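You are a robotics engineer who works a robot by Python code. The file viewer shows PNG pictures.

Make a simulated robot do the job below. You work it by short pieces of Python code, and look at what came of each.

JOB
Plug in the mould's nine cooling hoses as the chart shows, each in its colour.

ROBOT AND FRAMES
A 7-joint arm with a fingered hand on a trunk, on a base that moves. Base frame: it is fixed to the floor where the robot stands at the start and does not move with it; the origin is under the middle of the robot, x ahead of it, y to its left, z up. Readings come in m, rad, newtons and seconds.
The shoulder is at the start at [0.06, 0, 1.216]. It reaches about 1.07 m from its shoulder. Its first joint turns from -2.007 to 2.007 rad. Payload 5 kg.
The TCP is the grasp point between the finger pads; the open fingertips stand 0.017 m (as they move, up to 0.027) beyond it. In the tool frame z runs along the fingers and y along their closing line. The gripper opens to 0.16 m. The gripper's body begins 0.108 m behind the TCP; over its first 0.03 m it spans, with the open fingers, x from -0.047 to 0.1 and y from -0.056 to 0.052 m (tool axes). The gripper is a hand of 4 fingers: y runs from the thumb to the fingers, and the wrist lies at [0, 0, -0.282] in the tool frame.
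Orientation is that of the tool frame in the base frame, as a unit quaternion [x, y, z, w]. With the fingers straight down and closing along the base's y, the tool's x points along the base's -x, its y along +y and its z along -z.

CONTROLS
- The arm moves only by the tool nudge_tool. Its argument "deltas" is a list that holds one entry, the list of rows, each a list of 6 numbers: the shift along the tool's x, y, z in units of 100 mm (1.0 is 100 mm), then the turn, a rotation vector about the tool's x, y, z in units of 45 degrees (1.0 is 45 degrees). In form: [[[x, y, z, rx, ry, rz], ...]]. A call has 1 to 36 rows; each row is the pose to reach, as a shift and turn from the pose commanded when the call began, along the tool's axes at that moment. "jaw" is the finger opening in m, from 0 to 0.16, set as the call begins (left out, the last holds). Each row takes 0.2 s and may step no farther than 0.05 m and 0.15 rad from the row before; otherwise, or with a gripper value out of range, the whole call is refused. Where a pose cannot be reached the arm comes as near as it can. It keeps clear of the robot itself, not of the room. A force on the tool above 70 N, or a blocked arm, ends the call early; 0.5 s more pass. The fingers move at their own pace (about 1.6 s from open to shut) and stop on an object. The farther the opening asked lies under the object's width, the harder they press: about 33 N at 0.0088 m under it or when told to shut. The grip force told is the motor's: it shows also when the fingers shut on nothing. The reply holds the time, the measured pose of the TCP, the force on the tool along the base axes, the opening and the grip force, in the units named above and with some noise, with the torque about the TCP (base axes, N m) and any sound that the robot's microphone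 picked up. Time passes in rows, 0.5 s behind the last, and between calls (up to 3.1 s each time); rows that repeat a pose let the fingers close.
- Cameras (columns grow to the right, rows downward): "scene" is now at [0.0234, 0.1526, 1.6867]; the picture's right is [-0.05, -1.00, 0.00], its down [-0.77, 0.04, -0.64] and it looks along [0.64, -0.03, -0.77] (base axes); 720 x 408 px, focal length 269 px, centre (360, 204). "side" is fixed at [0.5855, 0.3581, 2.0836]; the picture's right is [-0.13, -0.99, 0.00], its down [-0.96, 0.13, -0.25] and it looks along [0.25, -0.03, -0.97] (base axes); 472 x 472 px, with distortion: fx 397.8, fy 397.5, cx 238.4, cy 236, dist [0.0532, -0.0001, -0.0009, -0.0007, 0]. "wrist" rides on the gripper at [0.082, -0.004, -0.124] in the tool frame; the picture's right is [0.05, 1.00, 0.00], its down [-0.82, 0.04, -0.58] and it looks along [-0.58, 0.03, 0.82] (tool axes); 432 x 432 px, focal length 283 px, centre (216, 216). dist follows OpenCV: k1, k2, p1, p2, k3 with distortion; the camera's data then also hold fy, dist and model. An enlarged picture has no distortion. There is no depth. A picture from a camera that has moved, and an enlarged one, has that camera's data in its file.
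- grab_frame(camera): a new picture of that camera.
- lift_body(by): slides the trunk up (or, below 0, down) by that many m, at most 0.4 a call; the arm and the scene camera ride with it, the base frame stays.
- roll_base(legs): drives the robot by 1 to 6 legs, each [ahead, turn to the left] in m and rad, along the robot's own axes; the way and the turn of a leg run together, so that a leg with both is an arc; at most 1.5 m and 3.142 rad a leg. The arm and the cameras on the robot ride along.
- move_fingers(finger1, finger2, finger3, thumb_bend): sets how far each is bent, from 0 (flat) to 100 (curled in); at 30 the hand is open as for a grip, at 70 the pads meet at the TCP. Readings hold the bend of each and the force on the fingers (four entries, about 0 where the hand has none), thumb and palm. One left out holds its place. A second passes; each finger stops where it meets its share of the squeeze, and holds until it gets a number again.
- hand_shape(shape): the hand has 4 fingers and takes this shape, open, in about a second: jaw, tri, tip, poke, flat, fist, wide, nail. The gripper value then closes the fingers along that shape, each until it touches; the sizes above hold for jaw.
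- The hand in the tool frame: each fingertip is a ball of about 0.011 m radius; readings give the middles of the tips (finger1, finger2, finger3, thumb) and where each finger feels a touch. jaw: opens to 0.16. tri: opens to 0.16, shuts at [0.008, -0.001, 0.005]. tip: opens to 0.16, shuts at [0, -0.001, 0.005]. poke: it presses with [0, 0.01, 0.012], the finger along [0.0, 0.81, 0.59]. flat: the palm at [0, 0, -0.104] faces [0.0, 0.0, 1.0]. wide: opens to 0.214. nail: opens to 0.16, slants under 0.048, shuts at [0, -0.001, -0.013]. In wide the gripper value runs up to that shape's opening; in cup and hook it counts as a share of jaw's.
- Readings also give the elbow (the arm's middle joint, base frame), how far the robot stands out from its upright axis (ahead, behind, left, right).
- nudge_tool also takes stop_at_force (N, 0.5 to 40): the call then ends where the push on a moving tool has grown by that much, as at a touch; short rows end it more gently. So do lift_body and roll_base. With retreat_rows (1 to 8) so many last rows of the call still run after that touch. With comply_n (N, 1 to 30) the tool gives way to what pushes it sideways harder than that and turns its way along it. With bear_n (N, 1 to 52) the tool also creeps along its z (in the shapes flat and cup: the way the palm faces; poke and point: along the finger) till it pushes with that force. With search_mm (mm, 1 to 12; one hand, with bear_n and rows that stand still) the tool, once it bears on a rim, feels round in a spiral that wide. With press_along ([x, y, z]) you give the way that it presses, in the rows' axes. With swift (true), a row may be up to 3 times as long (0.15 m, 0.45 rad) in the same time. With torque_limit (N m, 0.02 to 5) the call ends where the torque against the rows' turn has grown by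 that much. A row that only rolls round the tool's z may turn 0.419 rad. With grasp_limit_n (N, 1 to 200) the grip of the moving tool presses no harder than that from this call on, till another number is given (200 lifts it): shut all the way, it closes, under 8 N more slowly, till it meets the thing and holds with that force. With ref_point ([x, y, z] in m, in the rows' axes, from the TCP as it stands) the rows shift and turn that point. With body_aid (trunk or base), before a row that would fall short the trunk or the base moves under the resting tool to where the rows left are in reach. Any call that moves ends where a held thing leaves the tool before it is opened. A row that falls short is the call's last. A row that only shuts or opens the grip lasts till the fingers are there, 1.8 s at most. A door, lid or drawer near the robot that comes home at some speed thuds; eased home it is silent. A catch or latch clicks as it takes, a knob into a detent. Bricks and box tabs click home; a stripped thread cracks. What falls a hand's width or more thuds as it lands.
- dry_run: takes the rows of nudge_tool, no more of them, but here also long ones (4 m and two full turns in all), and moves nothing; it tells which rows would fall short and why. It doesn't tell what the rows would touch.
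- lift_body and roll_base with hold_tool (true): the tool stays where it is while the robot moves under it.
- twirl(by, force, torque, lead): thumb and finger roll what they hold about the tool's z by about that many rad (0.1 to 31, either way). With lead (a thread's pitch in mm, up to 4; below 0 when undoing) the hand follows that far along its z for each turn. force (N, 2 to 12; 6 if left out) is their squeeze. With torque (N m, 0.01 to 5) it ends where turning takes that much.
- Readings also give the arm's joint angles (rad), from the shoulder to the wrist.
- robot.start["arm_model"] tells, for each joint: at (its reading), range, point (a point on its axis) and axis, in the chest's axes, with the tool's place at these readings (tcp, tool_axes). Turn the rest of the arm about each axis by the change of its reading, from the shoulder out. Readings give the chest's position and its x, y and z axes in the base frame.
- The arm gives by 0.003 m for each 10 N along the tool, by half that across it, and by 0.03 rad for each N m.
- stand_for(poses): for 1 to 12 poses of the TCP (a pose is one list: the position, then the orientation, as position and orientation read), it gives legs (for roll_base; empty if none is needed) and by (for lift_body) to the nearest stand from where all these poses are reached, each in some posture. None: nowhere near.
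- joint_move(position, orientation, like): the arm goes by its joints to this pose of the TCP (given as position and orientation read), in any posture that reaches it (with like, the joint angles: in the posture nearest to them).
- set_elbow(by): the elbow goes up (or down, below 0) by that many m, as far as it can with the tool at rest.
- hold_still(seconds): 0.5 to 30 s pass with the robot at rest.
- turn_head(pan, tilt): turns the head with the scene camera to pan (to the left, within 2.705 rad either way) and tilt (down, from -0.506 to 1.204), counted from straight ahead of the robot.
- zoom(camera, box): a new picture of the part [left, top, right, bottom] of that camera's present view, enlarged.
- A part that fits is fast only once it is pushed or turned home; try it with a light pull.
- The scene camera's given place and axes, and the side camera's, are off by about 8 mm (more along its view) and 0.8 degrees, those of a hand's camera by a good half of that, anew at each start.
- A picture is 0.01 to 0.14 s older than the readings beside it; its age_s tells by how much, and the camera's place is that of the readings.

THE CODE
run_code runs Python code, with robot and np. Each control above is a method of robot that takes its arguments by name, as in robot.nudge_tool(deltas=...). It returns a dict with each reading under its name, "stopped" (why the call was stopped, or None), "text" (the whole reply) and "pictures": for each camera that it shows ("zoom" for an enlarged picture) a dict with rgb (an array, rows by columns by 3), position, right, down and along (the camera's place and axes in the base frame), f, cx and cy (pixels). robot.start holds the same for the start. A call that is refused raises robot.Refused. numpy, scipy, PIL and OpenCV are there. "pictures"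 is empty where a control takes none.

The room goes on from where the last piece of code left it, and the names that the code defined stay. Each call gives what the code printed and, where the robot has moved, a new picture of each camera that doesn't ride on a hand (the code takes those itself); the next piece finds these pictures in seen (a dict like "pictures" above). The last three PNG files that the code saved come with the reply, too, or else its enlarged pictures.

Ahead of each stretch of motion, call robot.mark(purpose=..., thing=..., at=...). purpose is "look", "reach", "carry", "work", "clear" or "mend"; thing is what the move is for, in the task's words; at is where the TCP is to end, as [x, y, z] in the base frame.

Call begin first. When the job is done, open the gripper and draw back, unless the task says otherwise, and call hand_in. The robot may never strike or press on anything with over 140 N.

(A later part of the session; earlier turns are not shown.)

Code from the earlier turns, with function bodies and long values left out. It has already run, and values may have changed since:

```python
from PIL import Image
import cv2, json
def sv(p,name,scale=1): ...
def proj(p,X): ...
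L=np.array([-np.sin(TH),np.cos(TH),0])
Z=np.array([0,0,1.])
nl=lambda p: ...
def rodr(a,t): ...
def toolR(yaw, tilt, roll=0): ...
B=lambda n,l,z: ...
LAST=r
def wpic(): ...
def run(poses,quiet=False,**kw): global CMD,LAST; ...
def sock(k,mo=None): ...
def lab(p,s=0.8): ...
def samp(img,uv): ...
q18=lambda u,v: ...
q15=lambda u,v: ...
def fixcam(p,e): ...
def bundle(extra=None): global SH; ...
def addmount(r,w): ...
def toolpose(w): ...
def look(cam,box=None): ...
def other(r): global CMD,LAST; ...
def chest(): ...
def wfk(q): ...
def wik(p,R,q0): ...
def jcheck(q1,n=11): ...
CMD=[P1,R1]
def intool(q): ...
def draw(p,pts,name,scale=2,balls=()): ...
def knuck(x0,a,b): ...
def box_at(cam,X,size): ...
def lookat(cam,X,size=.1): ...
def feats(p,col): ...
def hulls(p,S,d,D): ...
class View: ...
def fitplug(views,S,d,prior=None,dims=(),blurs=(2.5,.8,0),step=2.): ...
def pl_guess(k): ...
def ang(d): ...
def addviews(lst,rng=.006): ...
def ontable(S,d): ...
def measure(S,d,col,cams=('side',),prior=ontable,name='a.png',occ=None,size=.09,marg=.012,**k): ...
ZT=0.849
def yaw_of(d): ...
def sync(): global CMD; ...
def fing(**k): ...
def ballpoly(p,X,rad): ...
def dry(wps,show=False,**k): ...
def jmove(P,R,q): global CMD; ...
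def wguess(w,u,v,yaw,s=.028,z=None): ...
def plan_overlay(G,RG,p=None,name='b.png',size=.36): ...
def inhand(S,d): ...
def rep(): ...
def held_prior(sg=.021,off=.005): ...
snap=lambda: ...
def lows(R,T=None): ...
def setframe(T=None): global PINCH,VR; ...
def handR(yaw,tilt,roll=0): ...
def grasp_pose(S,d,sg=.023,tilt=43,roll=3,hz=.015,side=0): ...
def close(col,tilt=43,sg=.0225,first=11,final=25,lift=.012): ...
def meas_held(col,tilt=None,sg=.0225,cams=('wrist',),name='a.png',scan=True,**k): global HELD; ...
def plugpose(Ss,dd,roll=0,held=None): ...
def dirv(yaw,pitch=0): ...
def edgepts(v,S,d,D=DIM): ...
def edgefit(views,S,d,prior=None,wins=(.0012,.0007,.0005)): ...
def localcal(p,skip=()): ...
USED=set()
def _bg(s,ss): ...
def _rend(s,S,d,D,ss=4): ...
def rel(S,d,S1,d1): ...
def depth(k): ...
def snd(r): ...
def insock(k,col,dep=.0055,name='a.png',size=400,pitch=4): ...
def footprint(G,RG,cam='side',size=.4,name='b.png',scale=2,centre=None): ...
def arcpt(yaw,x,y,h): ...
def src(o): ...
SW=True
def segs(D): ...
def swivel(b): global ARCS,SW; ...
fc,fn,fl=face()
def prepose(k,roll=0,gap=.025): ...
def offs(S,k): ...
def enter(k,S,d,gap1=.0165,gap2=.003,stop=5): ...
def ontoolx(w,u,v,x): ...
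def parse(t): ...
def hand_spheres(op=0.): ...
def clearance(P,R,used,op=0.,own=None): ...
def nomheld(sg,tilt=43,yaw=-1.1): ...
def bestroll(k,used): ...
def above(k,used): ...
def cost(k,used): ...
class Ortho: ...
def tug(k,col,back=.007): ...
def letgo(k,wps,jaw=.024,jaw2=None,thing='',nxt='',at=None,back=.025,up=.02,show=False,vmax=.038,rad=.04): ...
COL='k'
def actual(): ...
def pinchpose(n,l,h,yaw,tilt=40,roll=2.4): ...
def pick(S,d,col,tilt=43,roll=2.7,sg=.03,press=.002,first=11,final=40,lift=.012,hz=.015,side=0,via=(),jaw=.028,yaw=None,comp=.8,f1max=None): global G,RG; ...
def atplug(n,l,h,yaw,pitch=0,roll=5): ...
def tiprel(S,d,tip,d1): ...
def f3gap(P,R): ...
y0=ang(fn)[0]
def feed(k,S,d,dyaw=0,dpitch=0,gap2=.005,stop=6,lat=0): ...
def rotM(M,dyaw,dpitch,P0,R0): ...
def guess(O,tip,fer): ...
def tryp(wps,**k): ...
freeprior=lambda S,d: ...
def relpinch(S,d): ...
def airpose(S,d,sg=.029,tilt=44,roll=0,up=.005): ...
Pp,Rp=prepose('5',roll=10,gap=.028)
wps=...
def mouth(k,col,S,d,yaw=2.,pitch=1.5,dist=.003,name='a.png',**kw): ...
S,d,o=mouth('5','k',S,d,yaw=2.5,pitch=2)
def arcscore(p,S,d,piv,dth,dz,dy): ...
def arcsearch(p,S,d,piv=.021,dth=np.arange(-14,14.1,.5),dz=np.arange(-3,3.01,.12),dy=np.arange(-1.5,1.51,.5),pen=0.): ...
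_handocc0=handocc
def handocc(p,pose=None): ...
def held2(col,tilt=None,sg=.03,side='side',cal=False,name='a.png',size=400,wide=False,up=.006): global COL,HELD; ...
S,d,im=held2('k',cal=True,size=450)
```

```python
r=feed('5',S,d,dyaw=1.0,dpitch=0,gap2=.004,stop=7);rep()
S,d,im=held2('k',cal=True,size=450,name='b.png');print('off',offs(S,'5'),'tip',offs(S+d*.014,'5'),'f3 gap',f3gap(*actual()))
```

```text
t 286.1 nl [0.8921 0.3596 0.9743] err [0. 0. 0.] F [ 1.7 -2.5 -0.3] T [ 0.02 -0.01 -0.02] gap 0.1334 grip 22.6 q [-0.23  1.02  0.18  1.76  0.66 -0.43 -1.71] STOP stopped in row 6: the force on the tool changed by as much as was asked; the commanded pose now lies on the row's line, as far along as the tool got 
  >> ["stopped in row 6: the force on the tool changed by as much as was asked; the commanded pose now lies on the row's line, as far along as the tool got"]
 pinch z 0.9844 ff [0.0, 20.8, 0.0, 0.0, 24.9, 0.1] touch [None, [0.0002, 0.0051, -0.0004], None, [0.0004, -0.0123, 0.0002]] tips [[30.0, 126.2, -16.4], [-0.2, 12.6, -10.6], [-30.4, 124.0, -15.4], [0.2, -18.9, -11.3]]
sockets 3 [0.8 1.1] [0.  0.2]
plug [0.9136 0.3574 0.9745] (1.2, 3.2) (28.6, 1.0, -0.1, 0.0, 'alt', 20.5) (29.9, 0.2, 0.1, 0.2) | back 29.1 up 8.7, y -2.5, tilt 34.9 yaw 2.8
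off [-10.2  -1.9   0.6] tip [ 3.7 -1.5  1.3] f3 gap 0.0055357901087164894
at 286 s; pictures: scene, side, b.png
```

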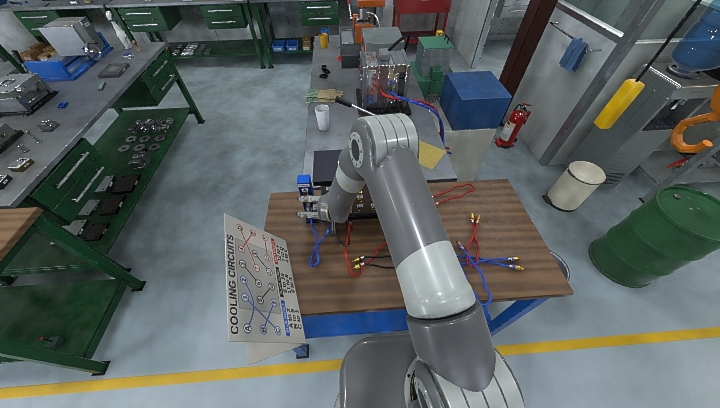

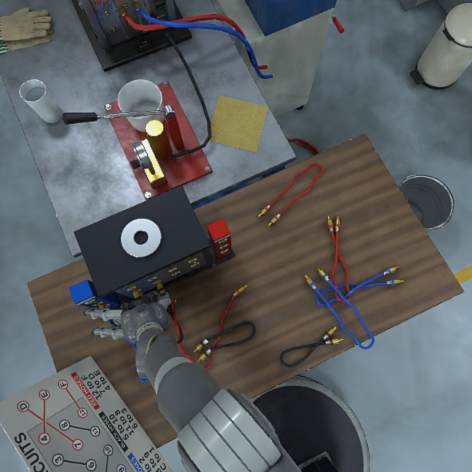

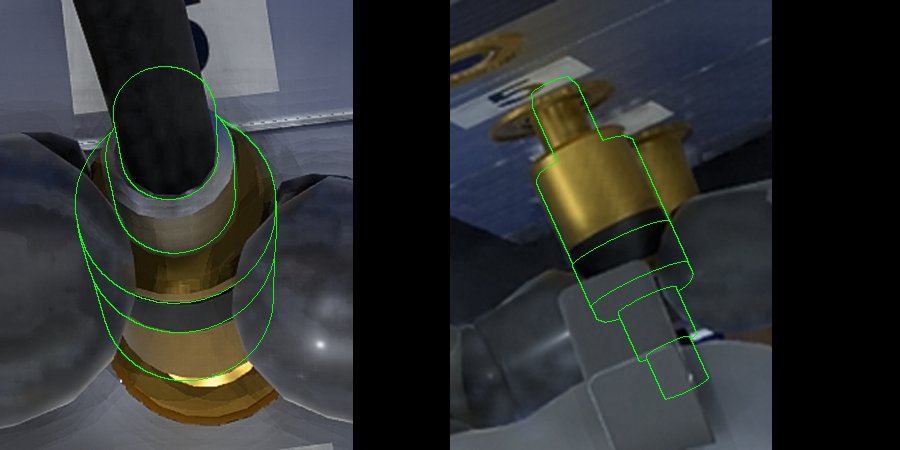

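```python
def push(k,dist=.019,dyaw=0,dpitch=0,lat=0,up=.001,n=5):
    P0,R0=CMD[0].copy(),CMD[1].copy();M=sock(k)-fn*.03;ps=[]
    for a in np.arange(1,n+1)/n:
        b=min(1,a*1.7);P1,R1=rotM(M,dyaw*b,dpitch*b,P0,R0);ps.append((P1+fn*dist*a+fl*lat*b+Z*up*b,R1))
    r=run(ps);print('  ff',r['finger forces'],'f3 gap %.1f'%(f3gap(*actual())*1e3),'heard',r.get('heard'));return r
r=push('5',dist=.019,dyaw=1,dpitch=-.5,lat=.0005,up=.0025)
S,d,m=insock('5','k',pitch=1)
```

```text
t 287.6 nl [0.8992 0.3607 0.9751] err [-11.925    0.6887  -1.7157] F [-14.7  -4.8  -1.1] T [-0.04 -0.09  0.16] gap 0.1338 grip 22.2 q [-0.24  1.03  0.16  1.72  0.63 -0.36 -1.74]  
  ff [0.1, 18.4, 2.3, 0.0, 22.7, 0.0] f3 gap -2.2 heard None
sockets 3 [0.1 0.2] [0.3 0.3]
gap 1.1 mm dir (0.2, 1.3) (27.7, 1.6, -0.1, 0.4, 'alt', 12.4) pinch back 29.0 left -2.6 up 11.4
at 288 s; pictures: scene, side, a.png
```

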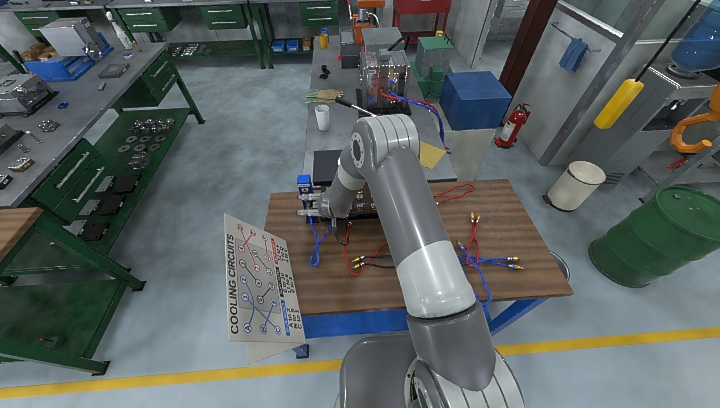

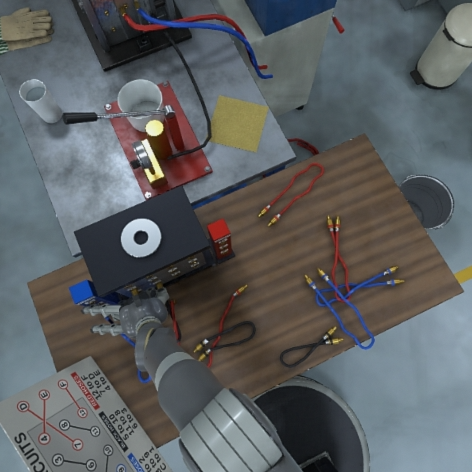

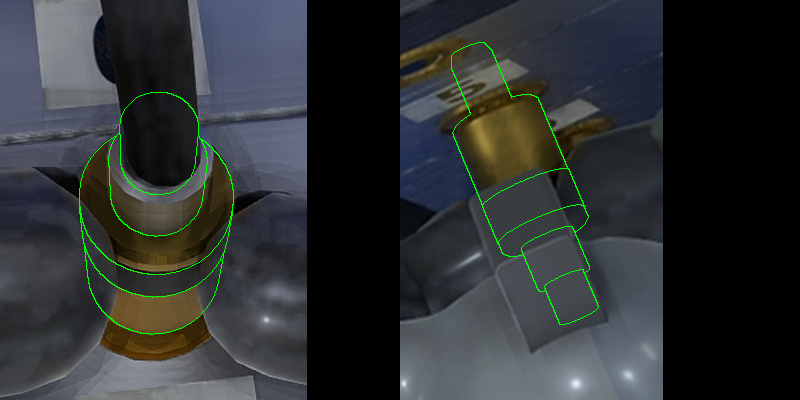

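```python
r=push('5',dist=.005,dyaw=.5,lat=-.001,up=-.0025,n=2)
S,d,m=insock('5','k',pitch=1,dep=.001)
```

```text
t 288.6 nl [0.9072 0.3581 0.9742] err [-8.925  -1.033  -0.1157] F [-15.8  -7.   -1.2] T [-0.03 -0.24  0.78] gap 0.1316 grip 21.5 q [-0.2   1.04  0.19  1.71  0.58 -0.36 -1.75]  {'heard': 'snap'}
  ff [0.1, 15.2, 6.6, 0.0, 20.7, 0.0] f3 gap -3.6 heard snap
sockets 3 [0.1 1.6] [0.4 0. ]
gap 0.9 mm dir (0.6, 1.7) (27.6, 2.0, 0.4, 0.4, 'alt', 17.8) pinch back 23.2 left -2.3 up 9.8
at 289 s; pictures: scene, side, a.png
```

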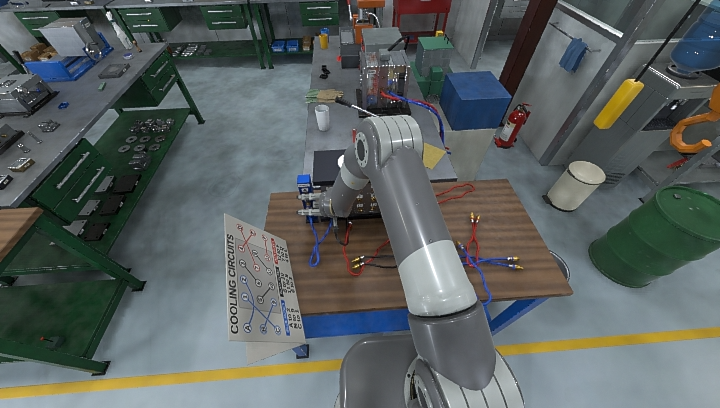

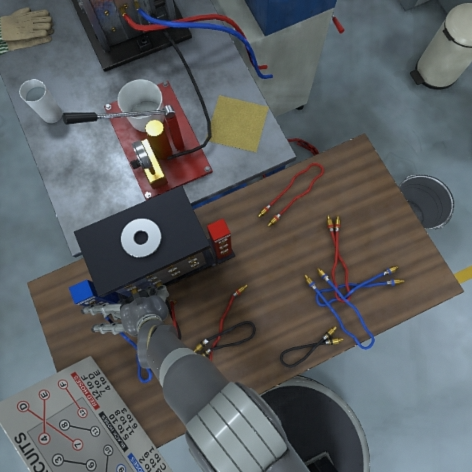

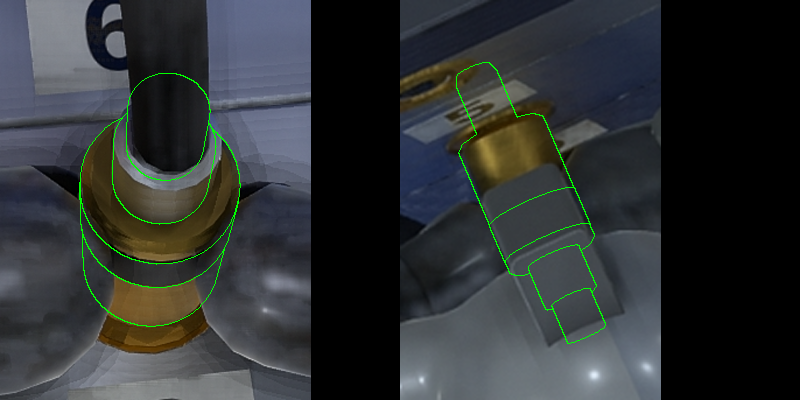

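```python
tug('5','k',back=.004);insock('5','k',pitch=0,dep=.001,name='c.png');USED.add('5')
O=Ortho(.75,.17,.4);O.show('a.png')
sv(lookat('scene',B(.74,.25,ZT+.01),.4),'b.png',1.5)
```

```text
tug: F [ 5.8 -2.9  0. ] hand came back 2.2 mm
sockets 3 [ 0.3 -0.5] [0.7 0.6]
gap -0.2 mm dir (-0.2, 1.1) (27.5, 2.4, 0.8, 0.8, 'alt', 15.4) pinch back 25.2 left -2.0 up 9.9
at 290 s; pictures: scene, side, c.png, a.png, b.png
```

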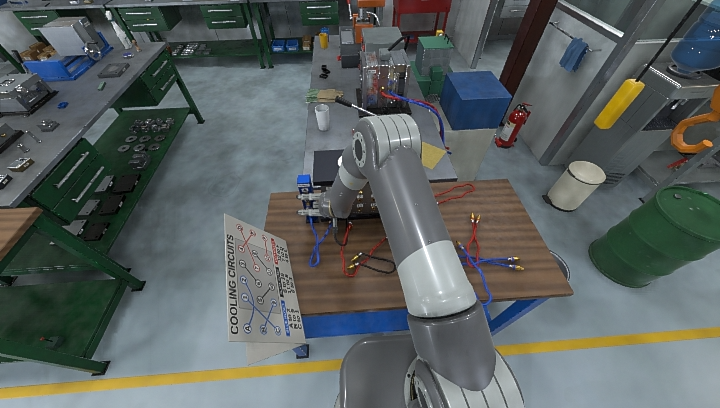

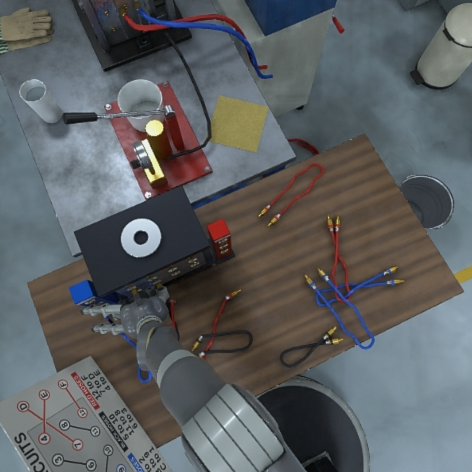

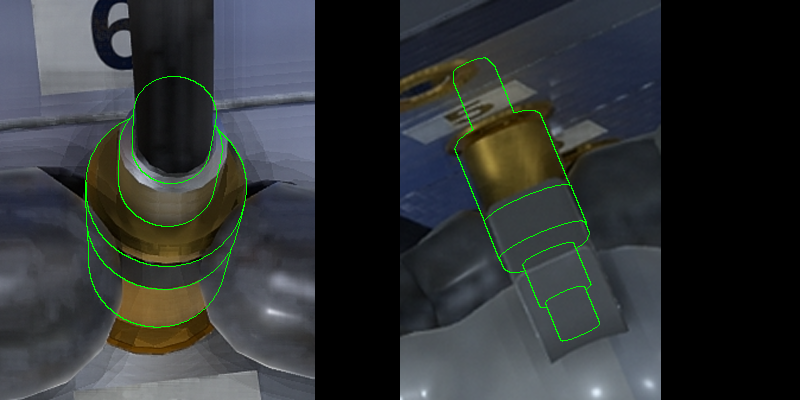

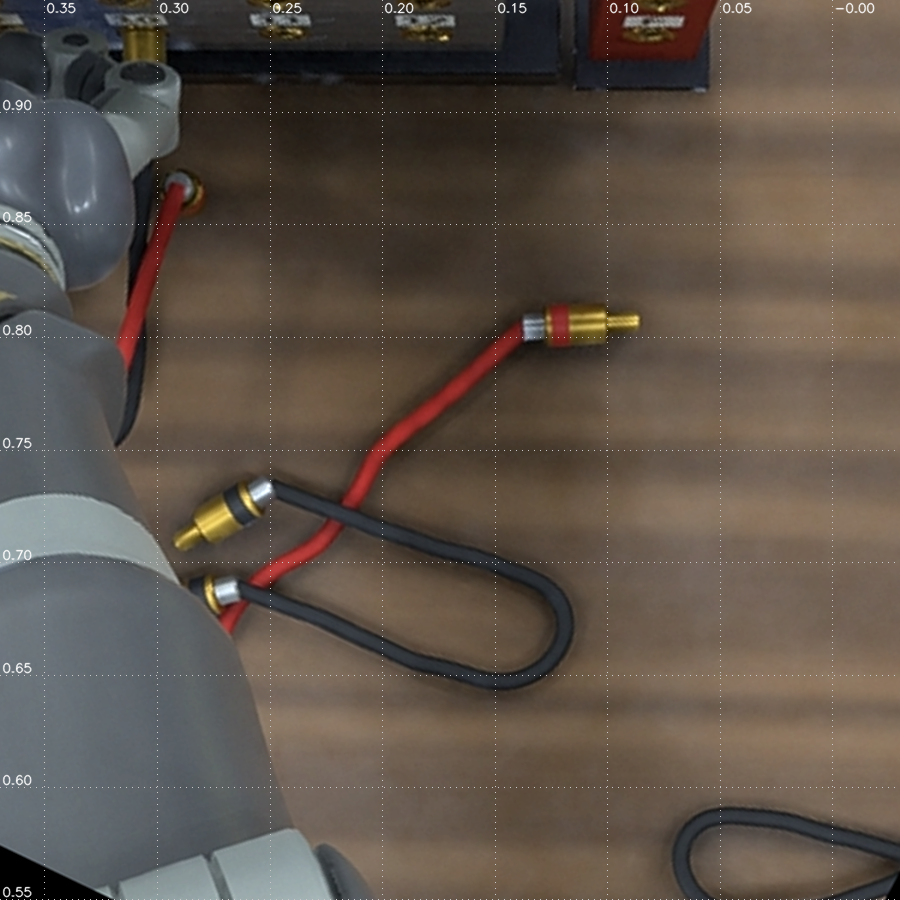

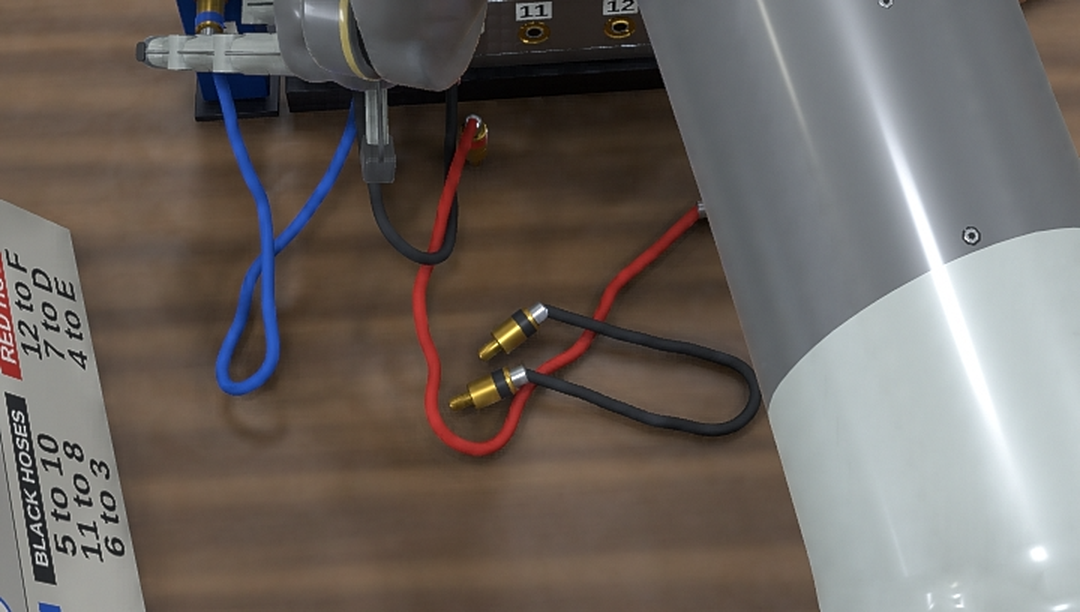

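```python
apex=O.pt(564,622,h=.005);print(nl(apex))
def nailpose(X,yaw,tilt=12,roll=7,h=None):
    R=toolR(yaw,tilt,roll);X=np.array(X,float)
    if h is not None: X[2]=ZT+h
    return X-R@np.array([0,-.0015,-.001]),R
Gh,Rh=nailpose(apex,-8,h=.002)
O.show('a.png',hands=[(Gh,Rh,.005)]);print(clearance(Gh,Rh,USED,op=.005)[:2])
P0,R0=CMD
lay=[nailpose(B(n,-.03,0),-88,8,7,h) for n,h in ((.86,.225),(.80,.17),(.73,.125),(.66,.07),(.612,.022))]
tryp([(P0-fn*.04+Z*.03,R0),nailpose(B(.74,.2,0),-5,25,7,.17),(Gh+Z*.05,Rh),(Gh,Rh),nailpose(B(.68,.16,0),-10,12,7,.10),nailpose(B(.70,.19,0),-20,12,7,.24),nailpose(B(.76,.06,0),-60,10,7,.26)]+lay,rad=.03);
```

```text
[0.6736 0.1193 0.854 ]
[(np.float64(-0.0006209239476238533), 'th-bench'), (np.float64(0.16487455276558172), 'f3-10')]
36 every row is in reach
[[-0.22  1.    0.18  1.77  0.62 -0.39 -1.72  0.  ]
 [-0.18  0.89  0.21  1.95  0.61 -0.43 -1.69  0.  ]
 [-0.05  0.79  0.22  2.11  0.53 -0.38 -1.69  0.  ]
 [ 0.08  0.72  0.23  2.23  0.44 -0.32 -1.71  0.  ]
 [ 0.21  0.84  0.24  2.22  0.34 -0.28 -1.74  0.  ]
 [ 0.3   1.    0.21  2.15  0.26 -0.24 -1.78  0.  ]
 [ 0.26  1.01  0.21  2.14  0.3  -0.25 -1.76  0.  ]
 [ 0.13  0.79  0.17  2.22  0.39 -0.12 -1.73  0.  ]
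 [-0.1   0.57 -0.01  2.25  0.45  0.1  -1.69  0.  ]
 [-0.31  0.49 -0.25  2.21  0.43  0.28 -1.55  0.  ]
 [-0.35  0.53 -0.4   2.14  0.43  0.37 -1.4   0.  ]
 [-0.37  0.6  -0.53  2.03  0.43  0.49 -1.25  0.  ]
 [-0.33  0.75 -0.6   1.84  0.46  0.63 -1.1   0.  ]
 [-0.27  0.93 -0.67  1.6   0.47  0.79 -0.93  0.  ]
 [-0.23  0.94 -0.6   1.74  0.6   0.61 -0.96  0.  ]
 [-0.12  0.9  -0.44  1.93  0.77  0.35 -1.08  0.  ]
 [ 0.17  0.91 -0.12  2.08  0.93 -0.   -1.21  0.  ]
 [ 0.46  1.01  0.13  2.15  0.86 -0.3  -1.15  0.  ]]
at 290 s; pictures: scene, side, a.png
```

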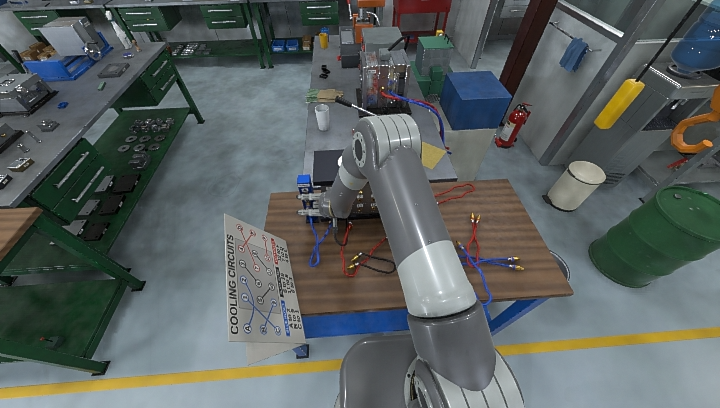

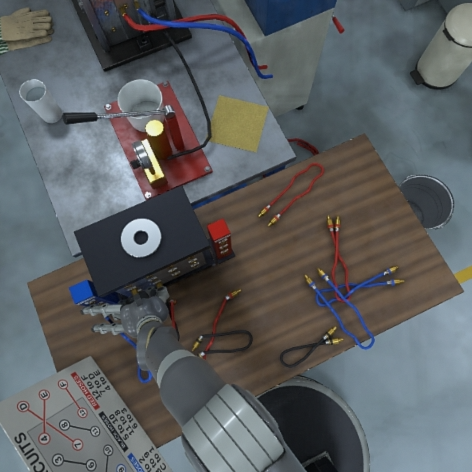

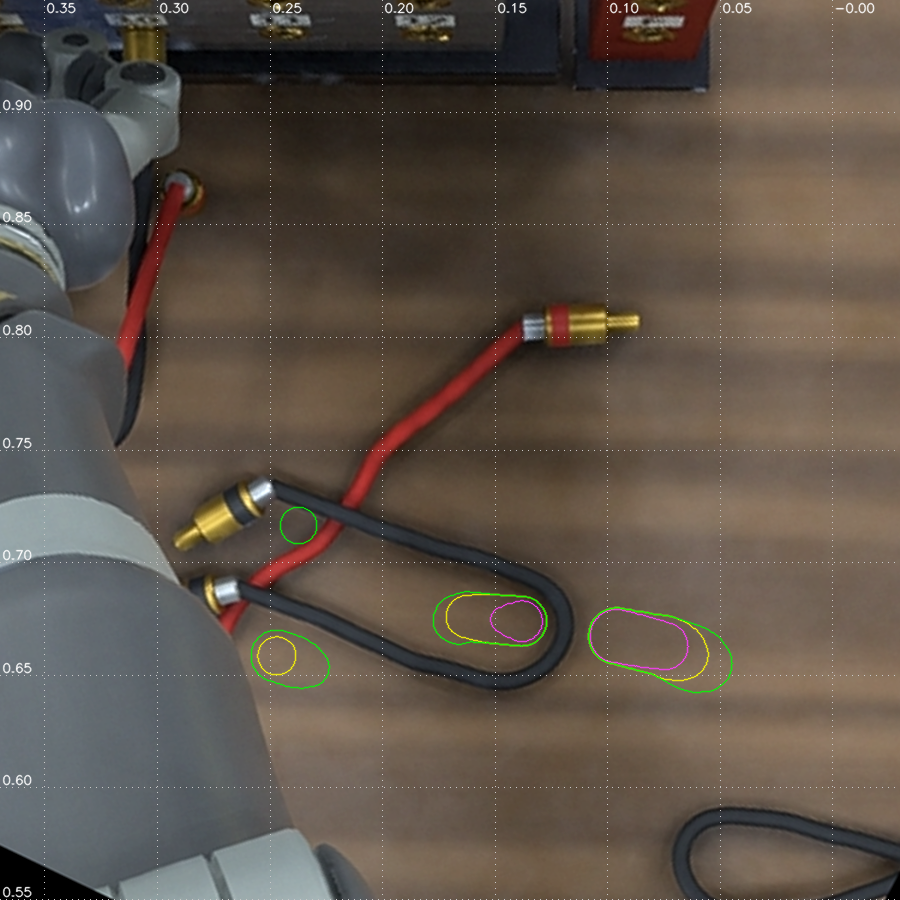

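```python
Gh,Rh=nailpose(apex,-8,8,4,h=.002)
r=letgo('5',[nailpose(B(.76,.22,0),-5,25,5,.17),(Gh+Z*.07+L*.01,Rh),(Gh+Z*.02,Rh)],jaw=.024,thing='black hose plug in port 5',nxt='black hose lying on the red one, by its bend',at=Gh,rad=.04,vmax=.035);rep()
P,R=actual();print(nl(P-CMD[0])*1e3)
w=lookat('wrist',apex,.1);im=w['rgb'].copy()
for X,c in ((apex,(0,255,0)),(P+R@np.array([0,-.0015,-.001])-Z*.017,(255,255,0))): cv2.circle(im,tuple(proj(w,X).round().astype(int)),4,c,1)
Image.fromarray(im).resize((864,864)).save('a.png')
O=Ortho(.75,.17,.4);O.show('b.png',hands=[(P-Z*.02,R,.007)])
```

```text
t 295.0 nl [0.6726 0.1219 0.8693] err [-1.3155  1.0597 -0.8168] F [-0.1  0.4 -0.3] T [ 0.04 -0.01 -0.01] gap 0.0243 grip 0.1 q [ 0.18  1.04  0.12  2.07  0.31 -0.12 -1.83]  
 pinch z 0.8814 ff [0.0, 0.0, 0.0, 0.1, 0.1, 0.0] touch None tips [[30.3, 124.9, -15.2], [0.3, 23.2, -11.1], [-30.1, 121.7, -11.5], [0.2, -25.2, -15.1]]
[-2.1501  0.3477 -1.2351]
at 295 s; pictures: scene, side, a.png, b.png
```

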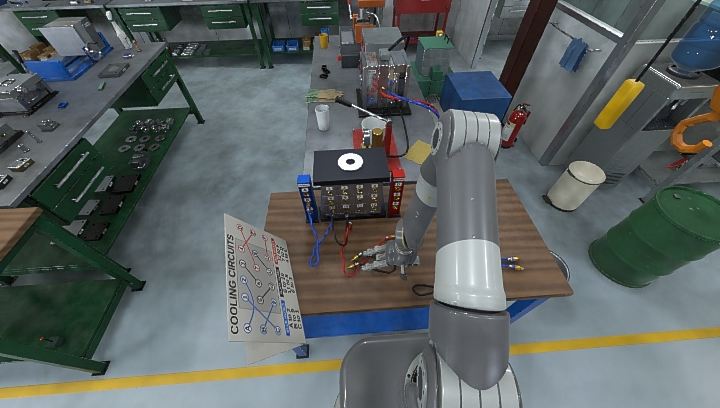

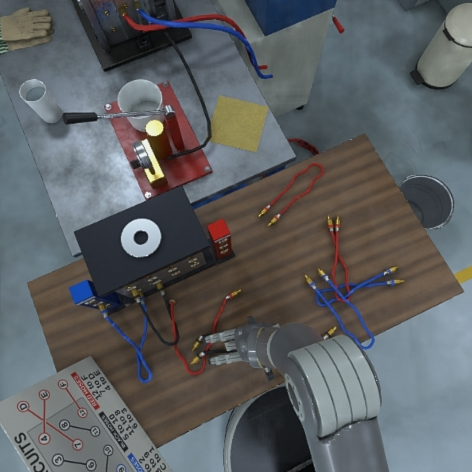

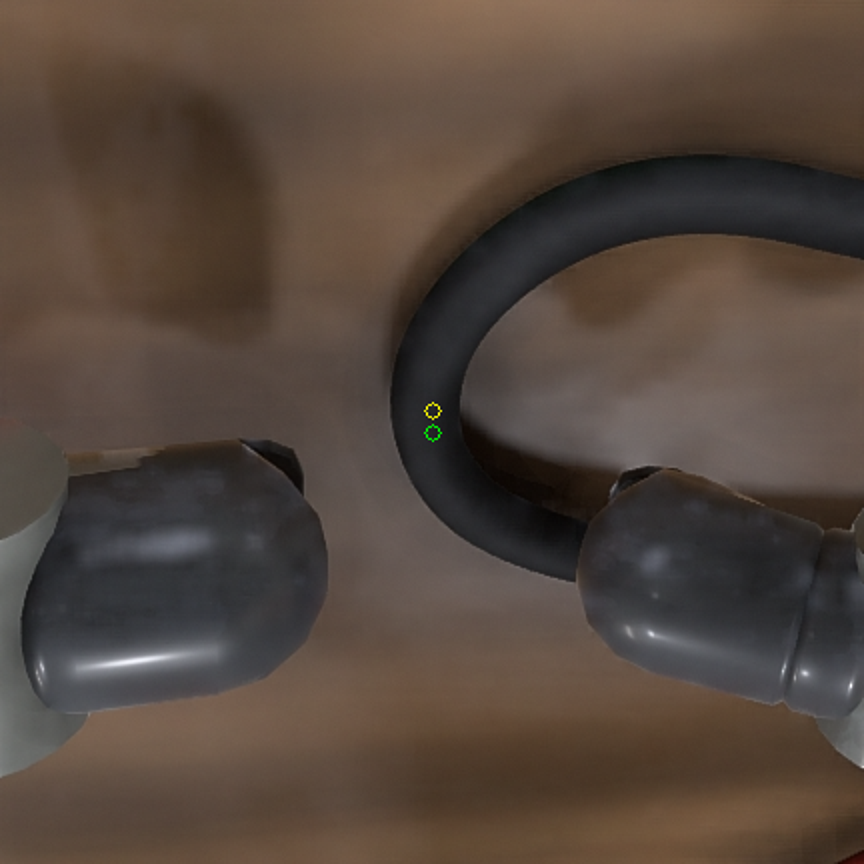

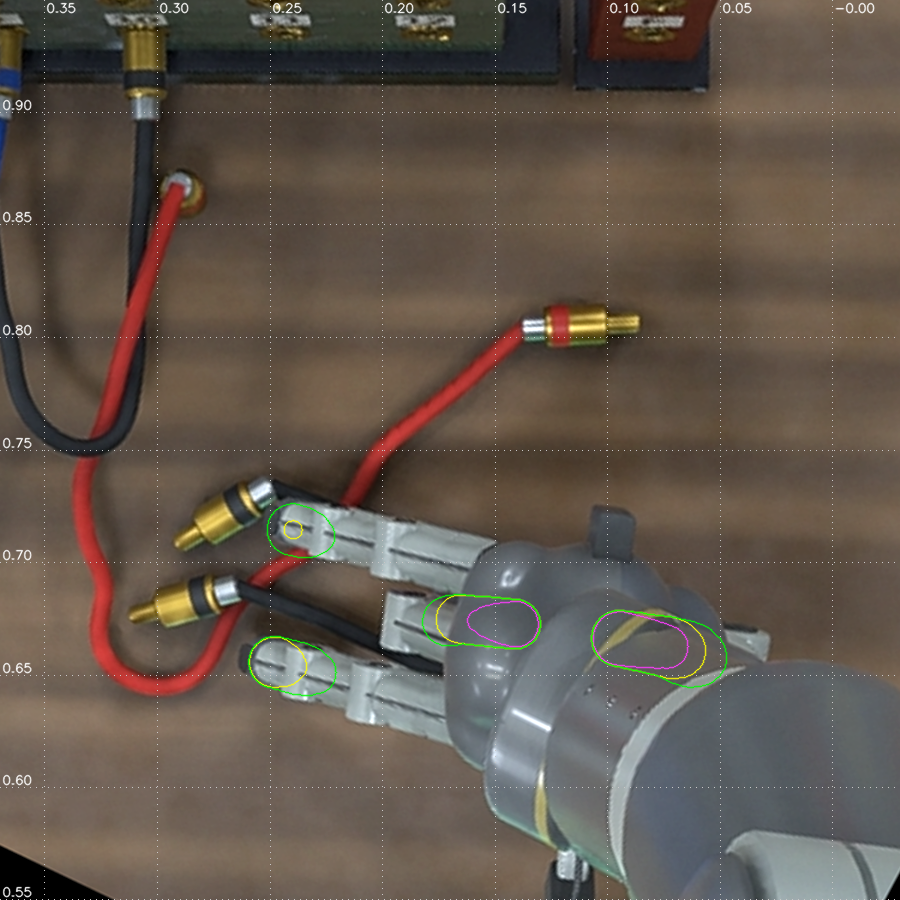

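```python
r=run(dry([(Gh-Z*.0015,Rh)],vmax=.008));rep()
r=run([tuple(CMD)],jaw=0.0,grasp_limit_n=11);rep()
if r['finger forces'][1]>3:
    robot.mark(purpose='carry',thing='black hose: lift it off the red one and lay it aside',at=lay[-1][0].tolist())
    r=run(dry([nailpose(B(.678,.135,0),-10,8,5,.04)],vmax=.015));rep()
sv(look('wrist'),'a.png',1.5)
```

```text
t 295.9 nl [0.6736 0.12   0.8505] err [-0.3525 -0.8304  1.8832] F [ 0.  -0.9  5.5] T [-0.11  0.07  0.01] gap 0.0247 grip 0.0 q [ 0.2   1.1   0.13  2.03  0.38 -0.14 -1.9 ]  
 pinch z 0.8624 ff [0.0, 0.0, 0.1, 0.0, 5.7, 0.0] touch [None, None, None, [0.007, -0.0244, -0.0029]] tips [[30.3, 124.9, -15.2], [0.3, 23.2, -11.1], [-30.1, 121.7, -11.5], [-0.4, -24.5, -15.3]]
t 297.5 nl [0.6734 0.1186 0.8503] err [-0.4998 -2.2546  1.6832] F [-0.5 -1.4  4.9] T [-0.04  0.01  0.06] gap 0.0042 grip 11.0 q [ 0.2   1.1   0.13  2.03  0.38 -0.14 -1.91]  
 pinch z 0.8625 ff [0.0, 0.0, 0.1, 0.0, 5.4, 0.0] touch [None, None, None, [0.0063, -0.0189, -0.0015]] tips [[30.8, 124.5, -13.7], [0.1, 11.5, -10.3], [-30.3, 120.1, -11.1], [-0.6, -16.6, -14.4]]
at 298 s; pictures: scene, side, a.png
```

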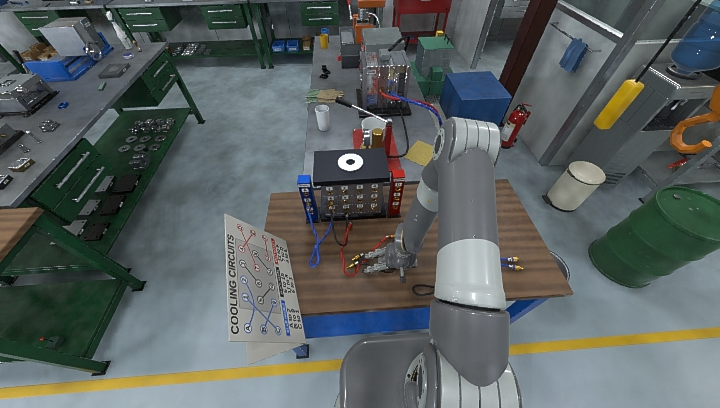

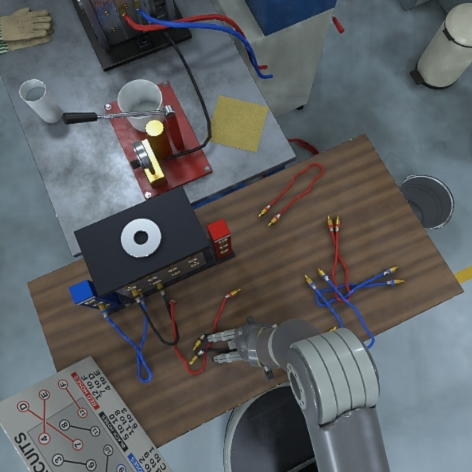

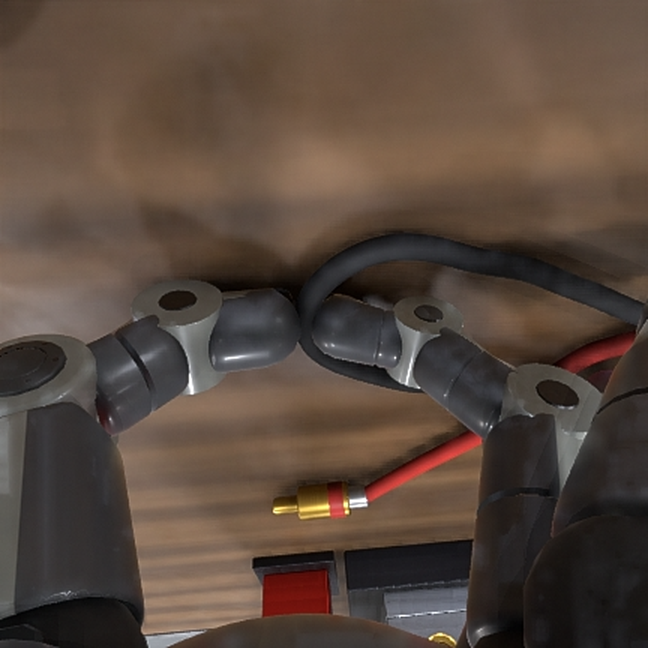

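```python
sv(lookat('wrist',apex,.07),'a.png',2)
print(robot.grab_frame(camera='wrist')['text'][:900])
```

```text
taken
at 299 s; pictures: a.png
```

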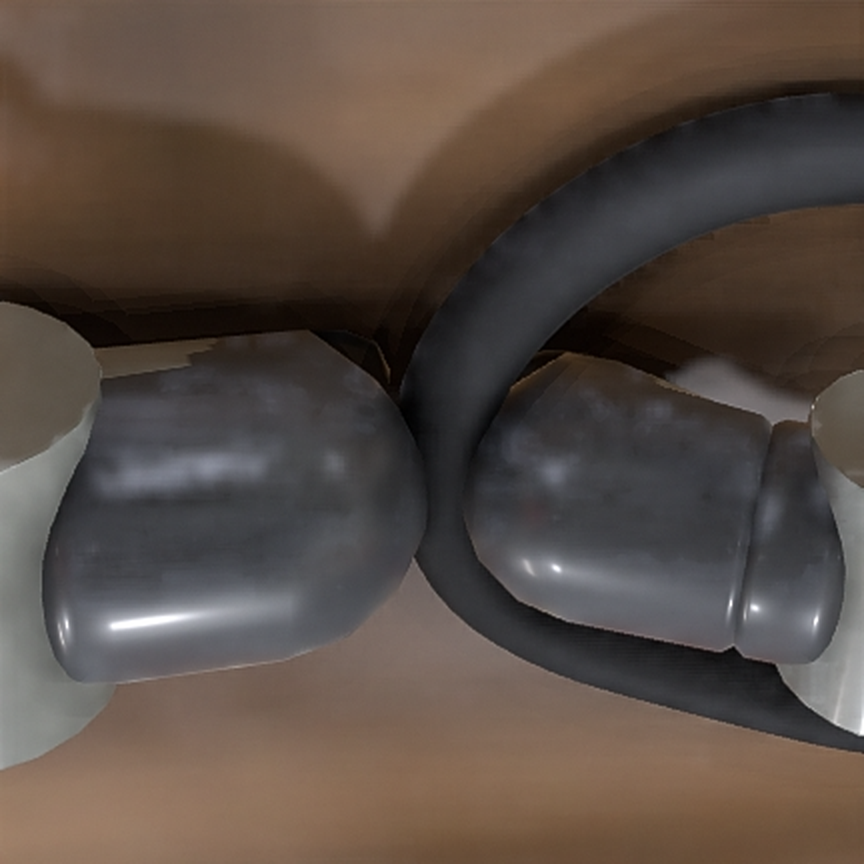

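```python
robot.mark(purpose='carry',thing='black hose: lift it off the red one and lay it aside',at=lay[-1][0].tolist())
r=run(dry([nailpose(B(.678,.13,0),-10,8,5,.04)],vmax=.012));rep()
sv(look('wrist'),'a.png',1.5);sv(lookat('scene',B(.70,.2,ZT+.01),.35),'b.png',1.5)
```

```text
t 300.5 nl [0.6778 0.1306 0.889 ] err [-0.5691 -0.9038  0.8558] F [ 0.3 -1.1  0.2] T [ 0.02 -0.04  0.02] gap 0.0006 grip 4.5 q [ 0.17  1.    0.13  2.08  0.4  -0.1  -1.87]  
 pinch z 0.9014 ff [0.1, 0.1, 0.1, 0.0, 0.1, 0.1] touch None tips [[30.0, 99.4, 3.5], [0.4, 10.0, -9.9], [-29.8, 98.4, 1.7], [-0.6, -16.6, -14.4]]
at 301 s; pictures: scene, side, a.png, b.png
```

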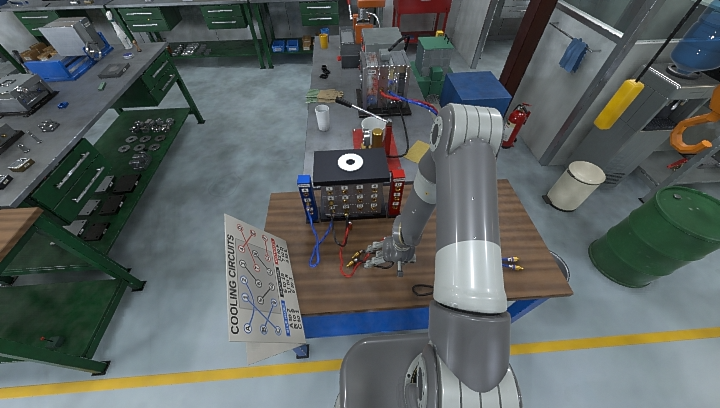

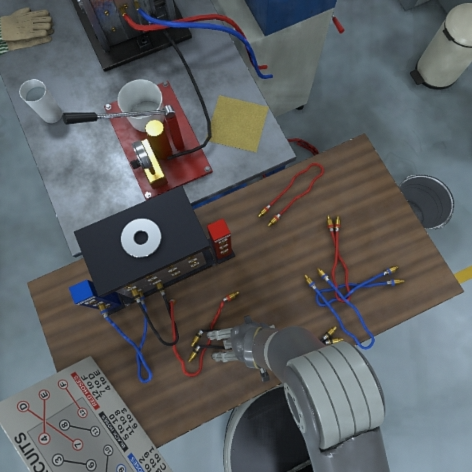

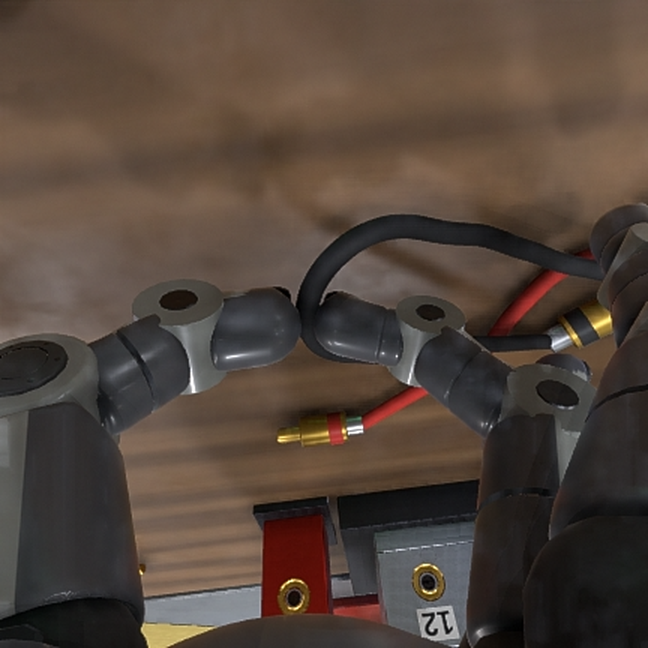

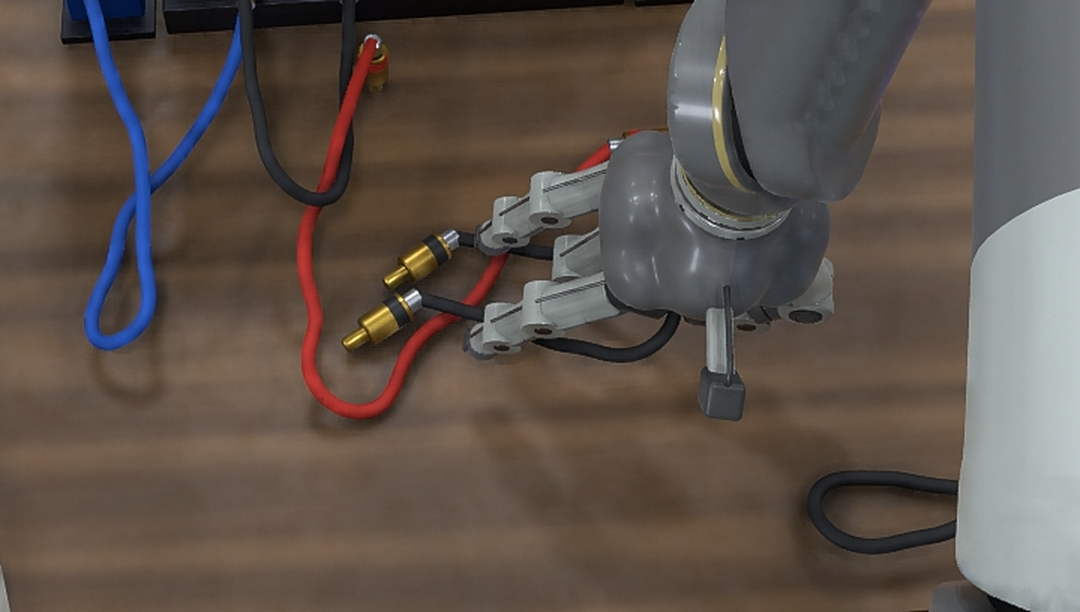

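```python
r=run(dry([nailpose(B(.688,.17,0),-12,8,5,.12),nailpose(B(.695,.205,0),-15,8,5,.19),nailpose(B(.70,.205,0),-25,8,5,.245)],rad=.03,vmax=.022));rep()
sv(look('wrist'),'a.png',1.5);sv(lookat('scene',B(.70,.2,ZT+.08),.45),'b.png',1.5)
```

```text
t 304.1 nl [0.6991 0.2065 1.0927] err [-1.6754  0.0919 -0.4442] F [ 0.9 -0.2 -1.4] T [0.01 0.03 0.01] gap 0.0 grip 10.9 q [-0.47  0.51 -0.35  2.18  0.39  0.41 -1.54]  
 pinch z 1.1054 ff [0.1, 0.1, 0.0, 0.0, 0.1, 0.1] touch None tips [[29.8, 94.3, 4.1], [0.2, 9.6, -11.4], [-30.1, 95.1, 5.6], [0.3, -16.7, -14.2]]
at 305 s; pictures: scene, side, a.png, b.png
```

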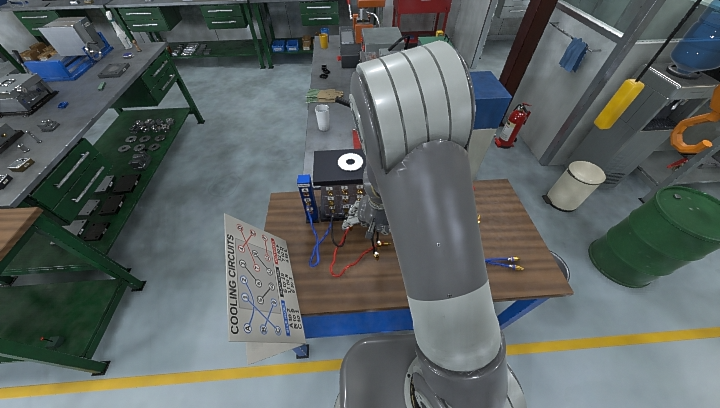

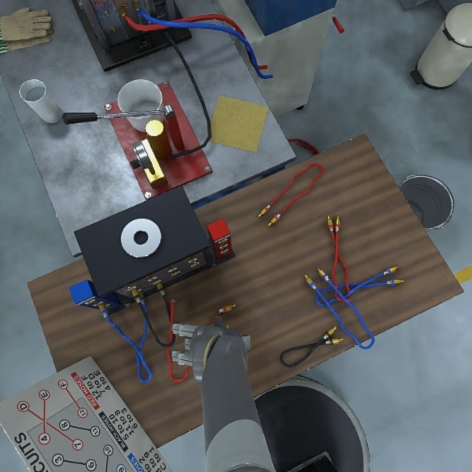

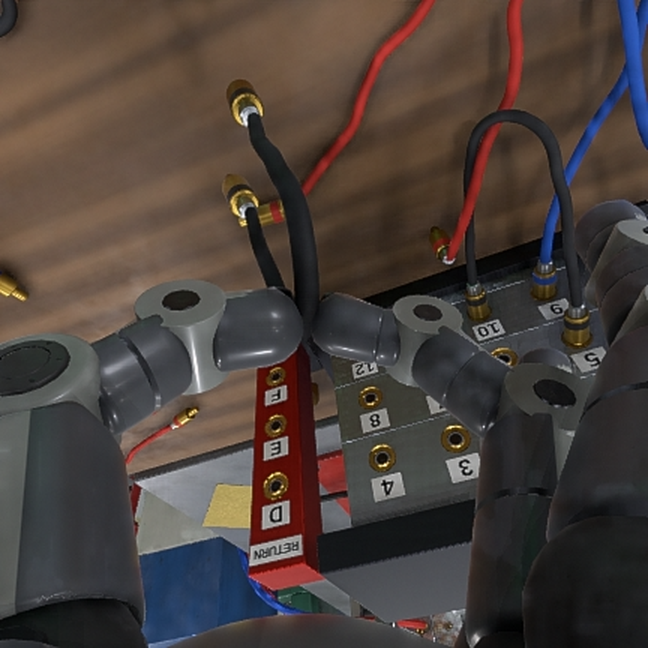

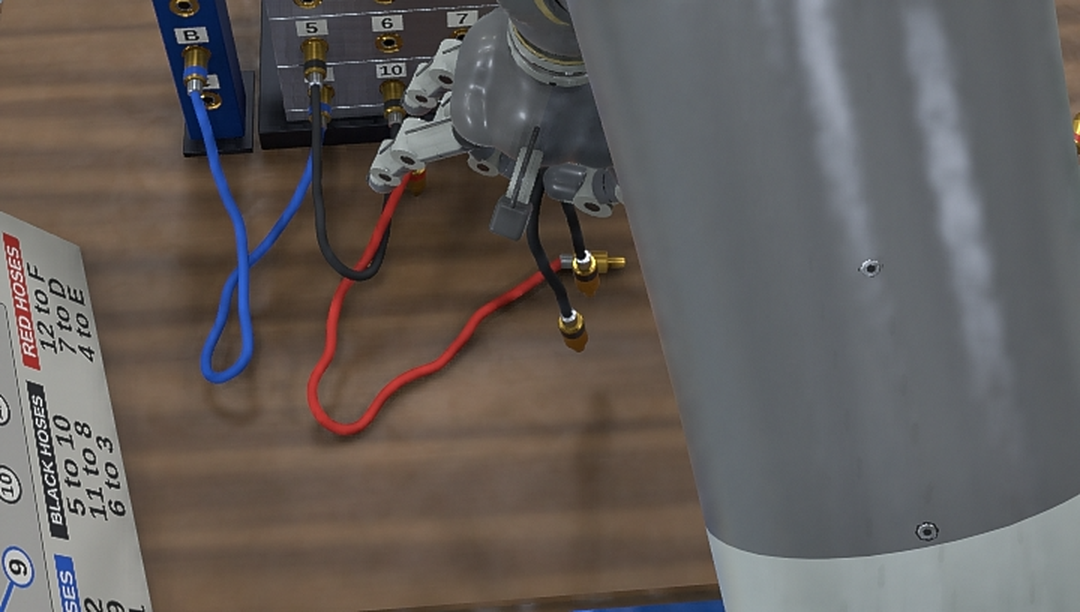

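```python
lay=[nailpose(B(n,l,0),y,8,r_,h) for n,l,y,r_,h in ((.78,.06,-60,5,.255),(.85,-.04,-88,5,.235),(.82,-.04,-88,5,.19),(.74,-.04,-88,6,.135),(.665,-.04,-88,8,.075),(.615,-.04,-88,10,.025),(.61,-.04,-88,10,.016))]
r=run(dry(lay,rad=.03,vmax=.02,wmax=.1));rep()
O=Ortho(.72,.0,.4);O.show('a.png');sv(look('wrist'),'b.png',1.5)
```

```text
t 315.6 nl [ 0.6137 -0.0393  0.8646] err [2.0497 0.8151 0.3148] F [0.9 0.  1.3] T [ 0.03  0.01 -0.06] gap 0.0006 grip 5.2 q [ 0.64  1.08  0.24  2.16  0.77 -0.45 -1.12]  
 pinch z 0.8764 ff [0.0, 0.0, 0.1, 0.0, 0.0, 0.1] touch None tips [[29.6, 98.4, 1.7], [-0.2, 9.7, -10.4], [-29.4, 99.9, 1.9], [0.3, -16.7, -14.2]]
at 316 s; pictures: scene, side, a.png, b.png
```

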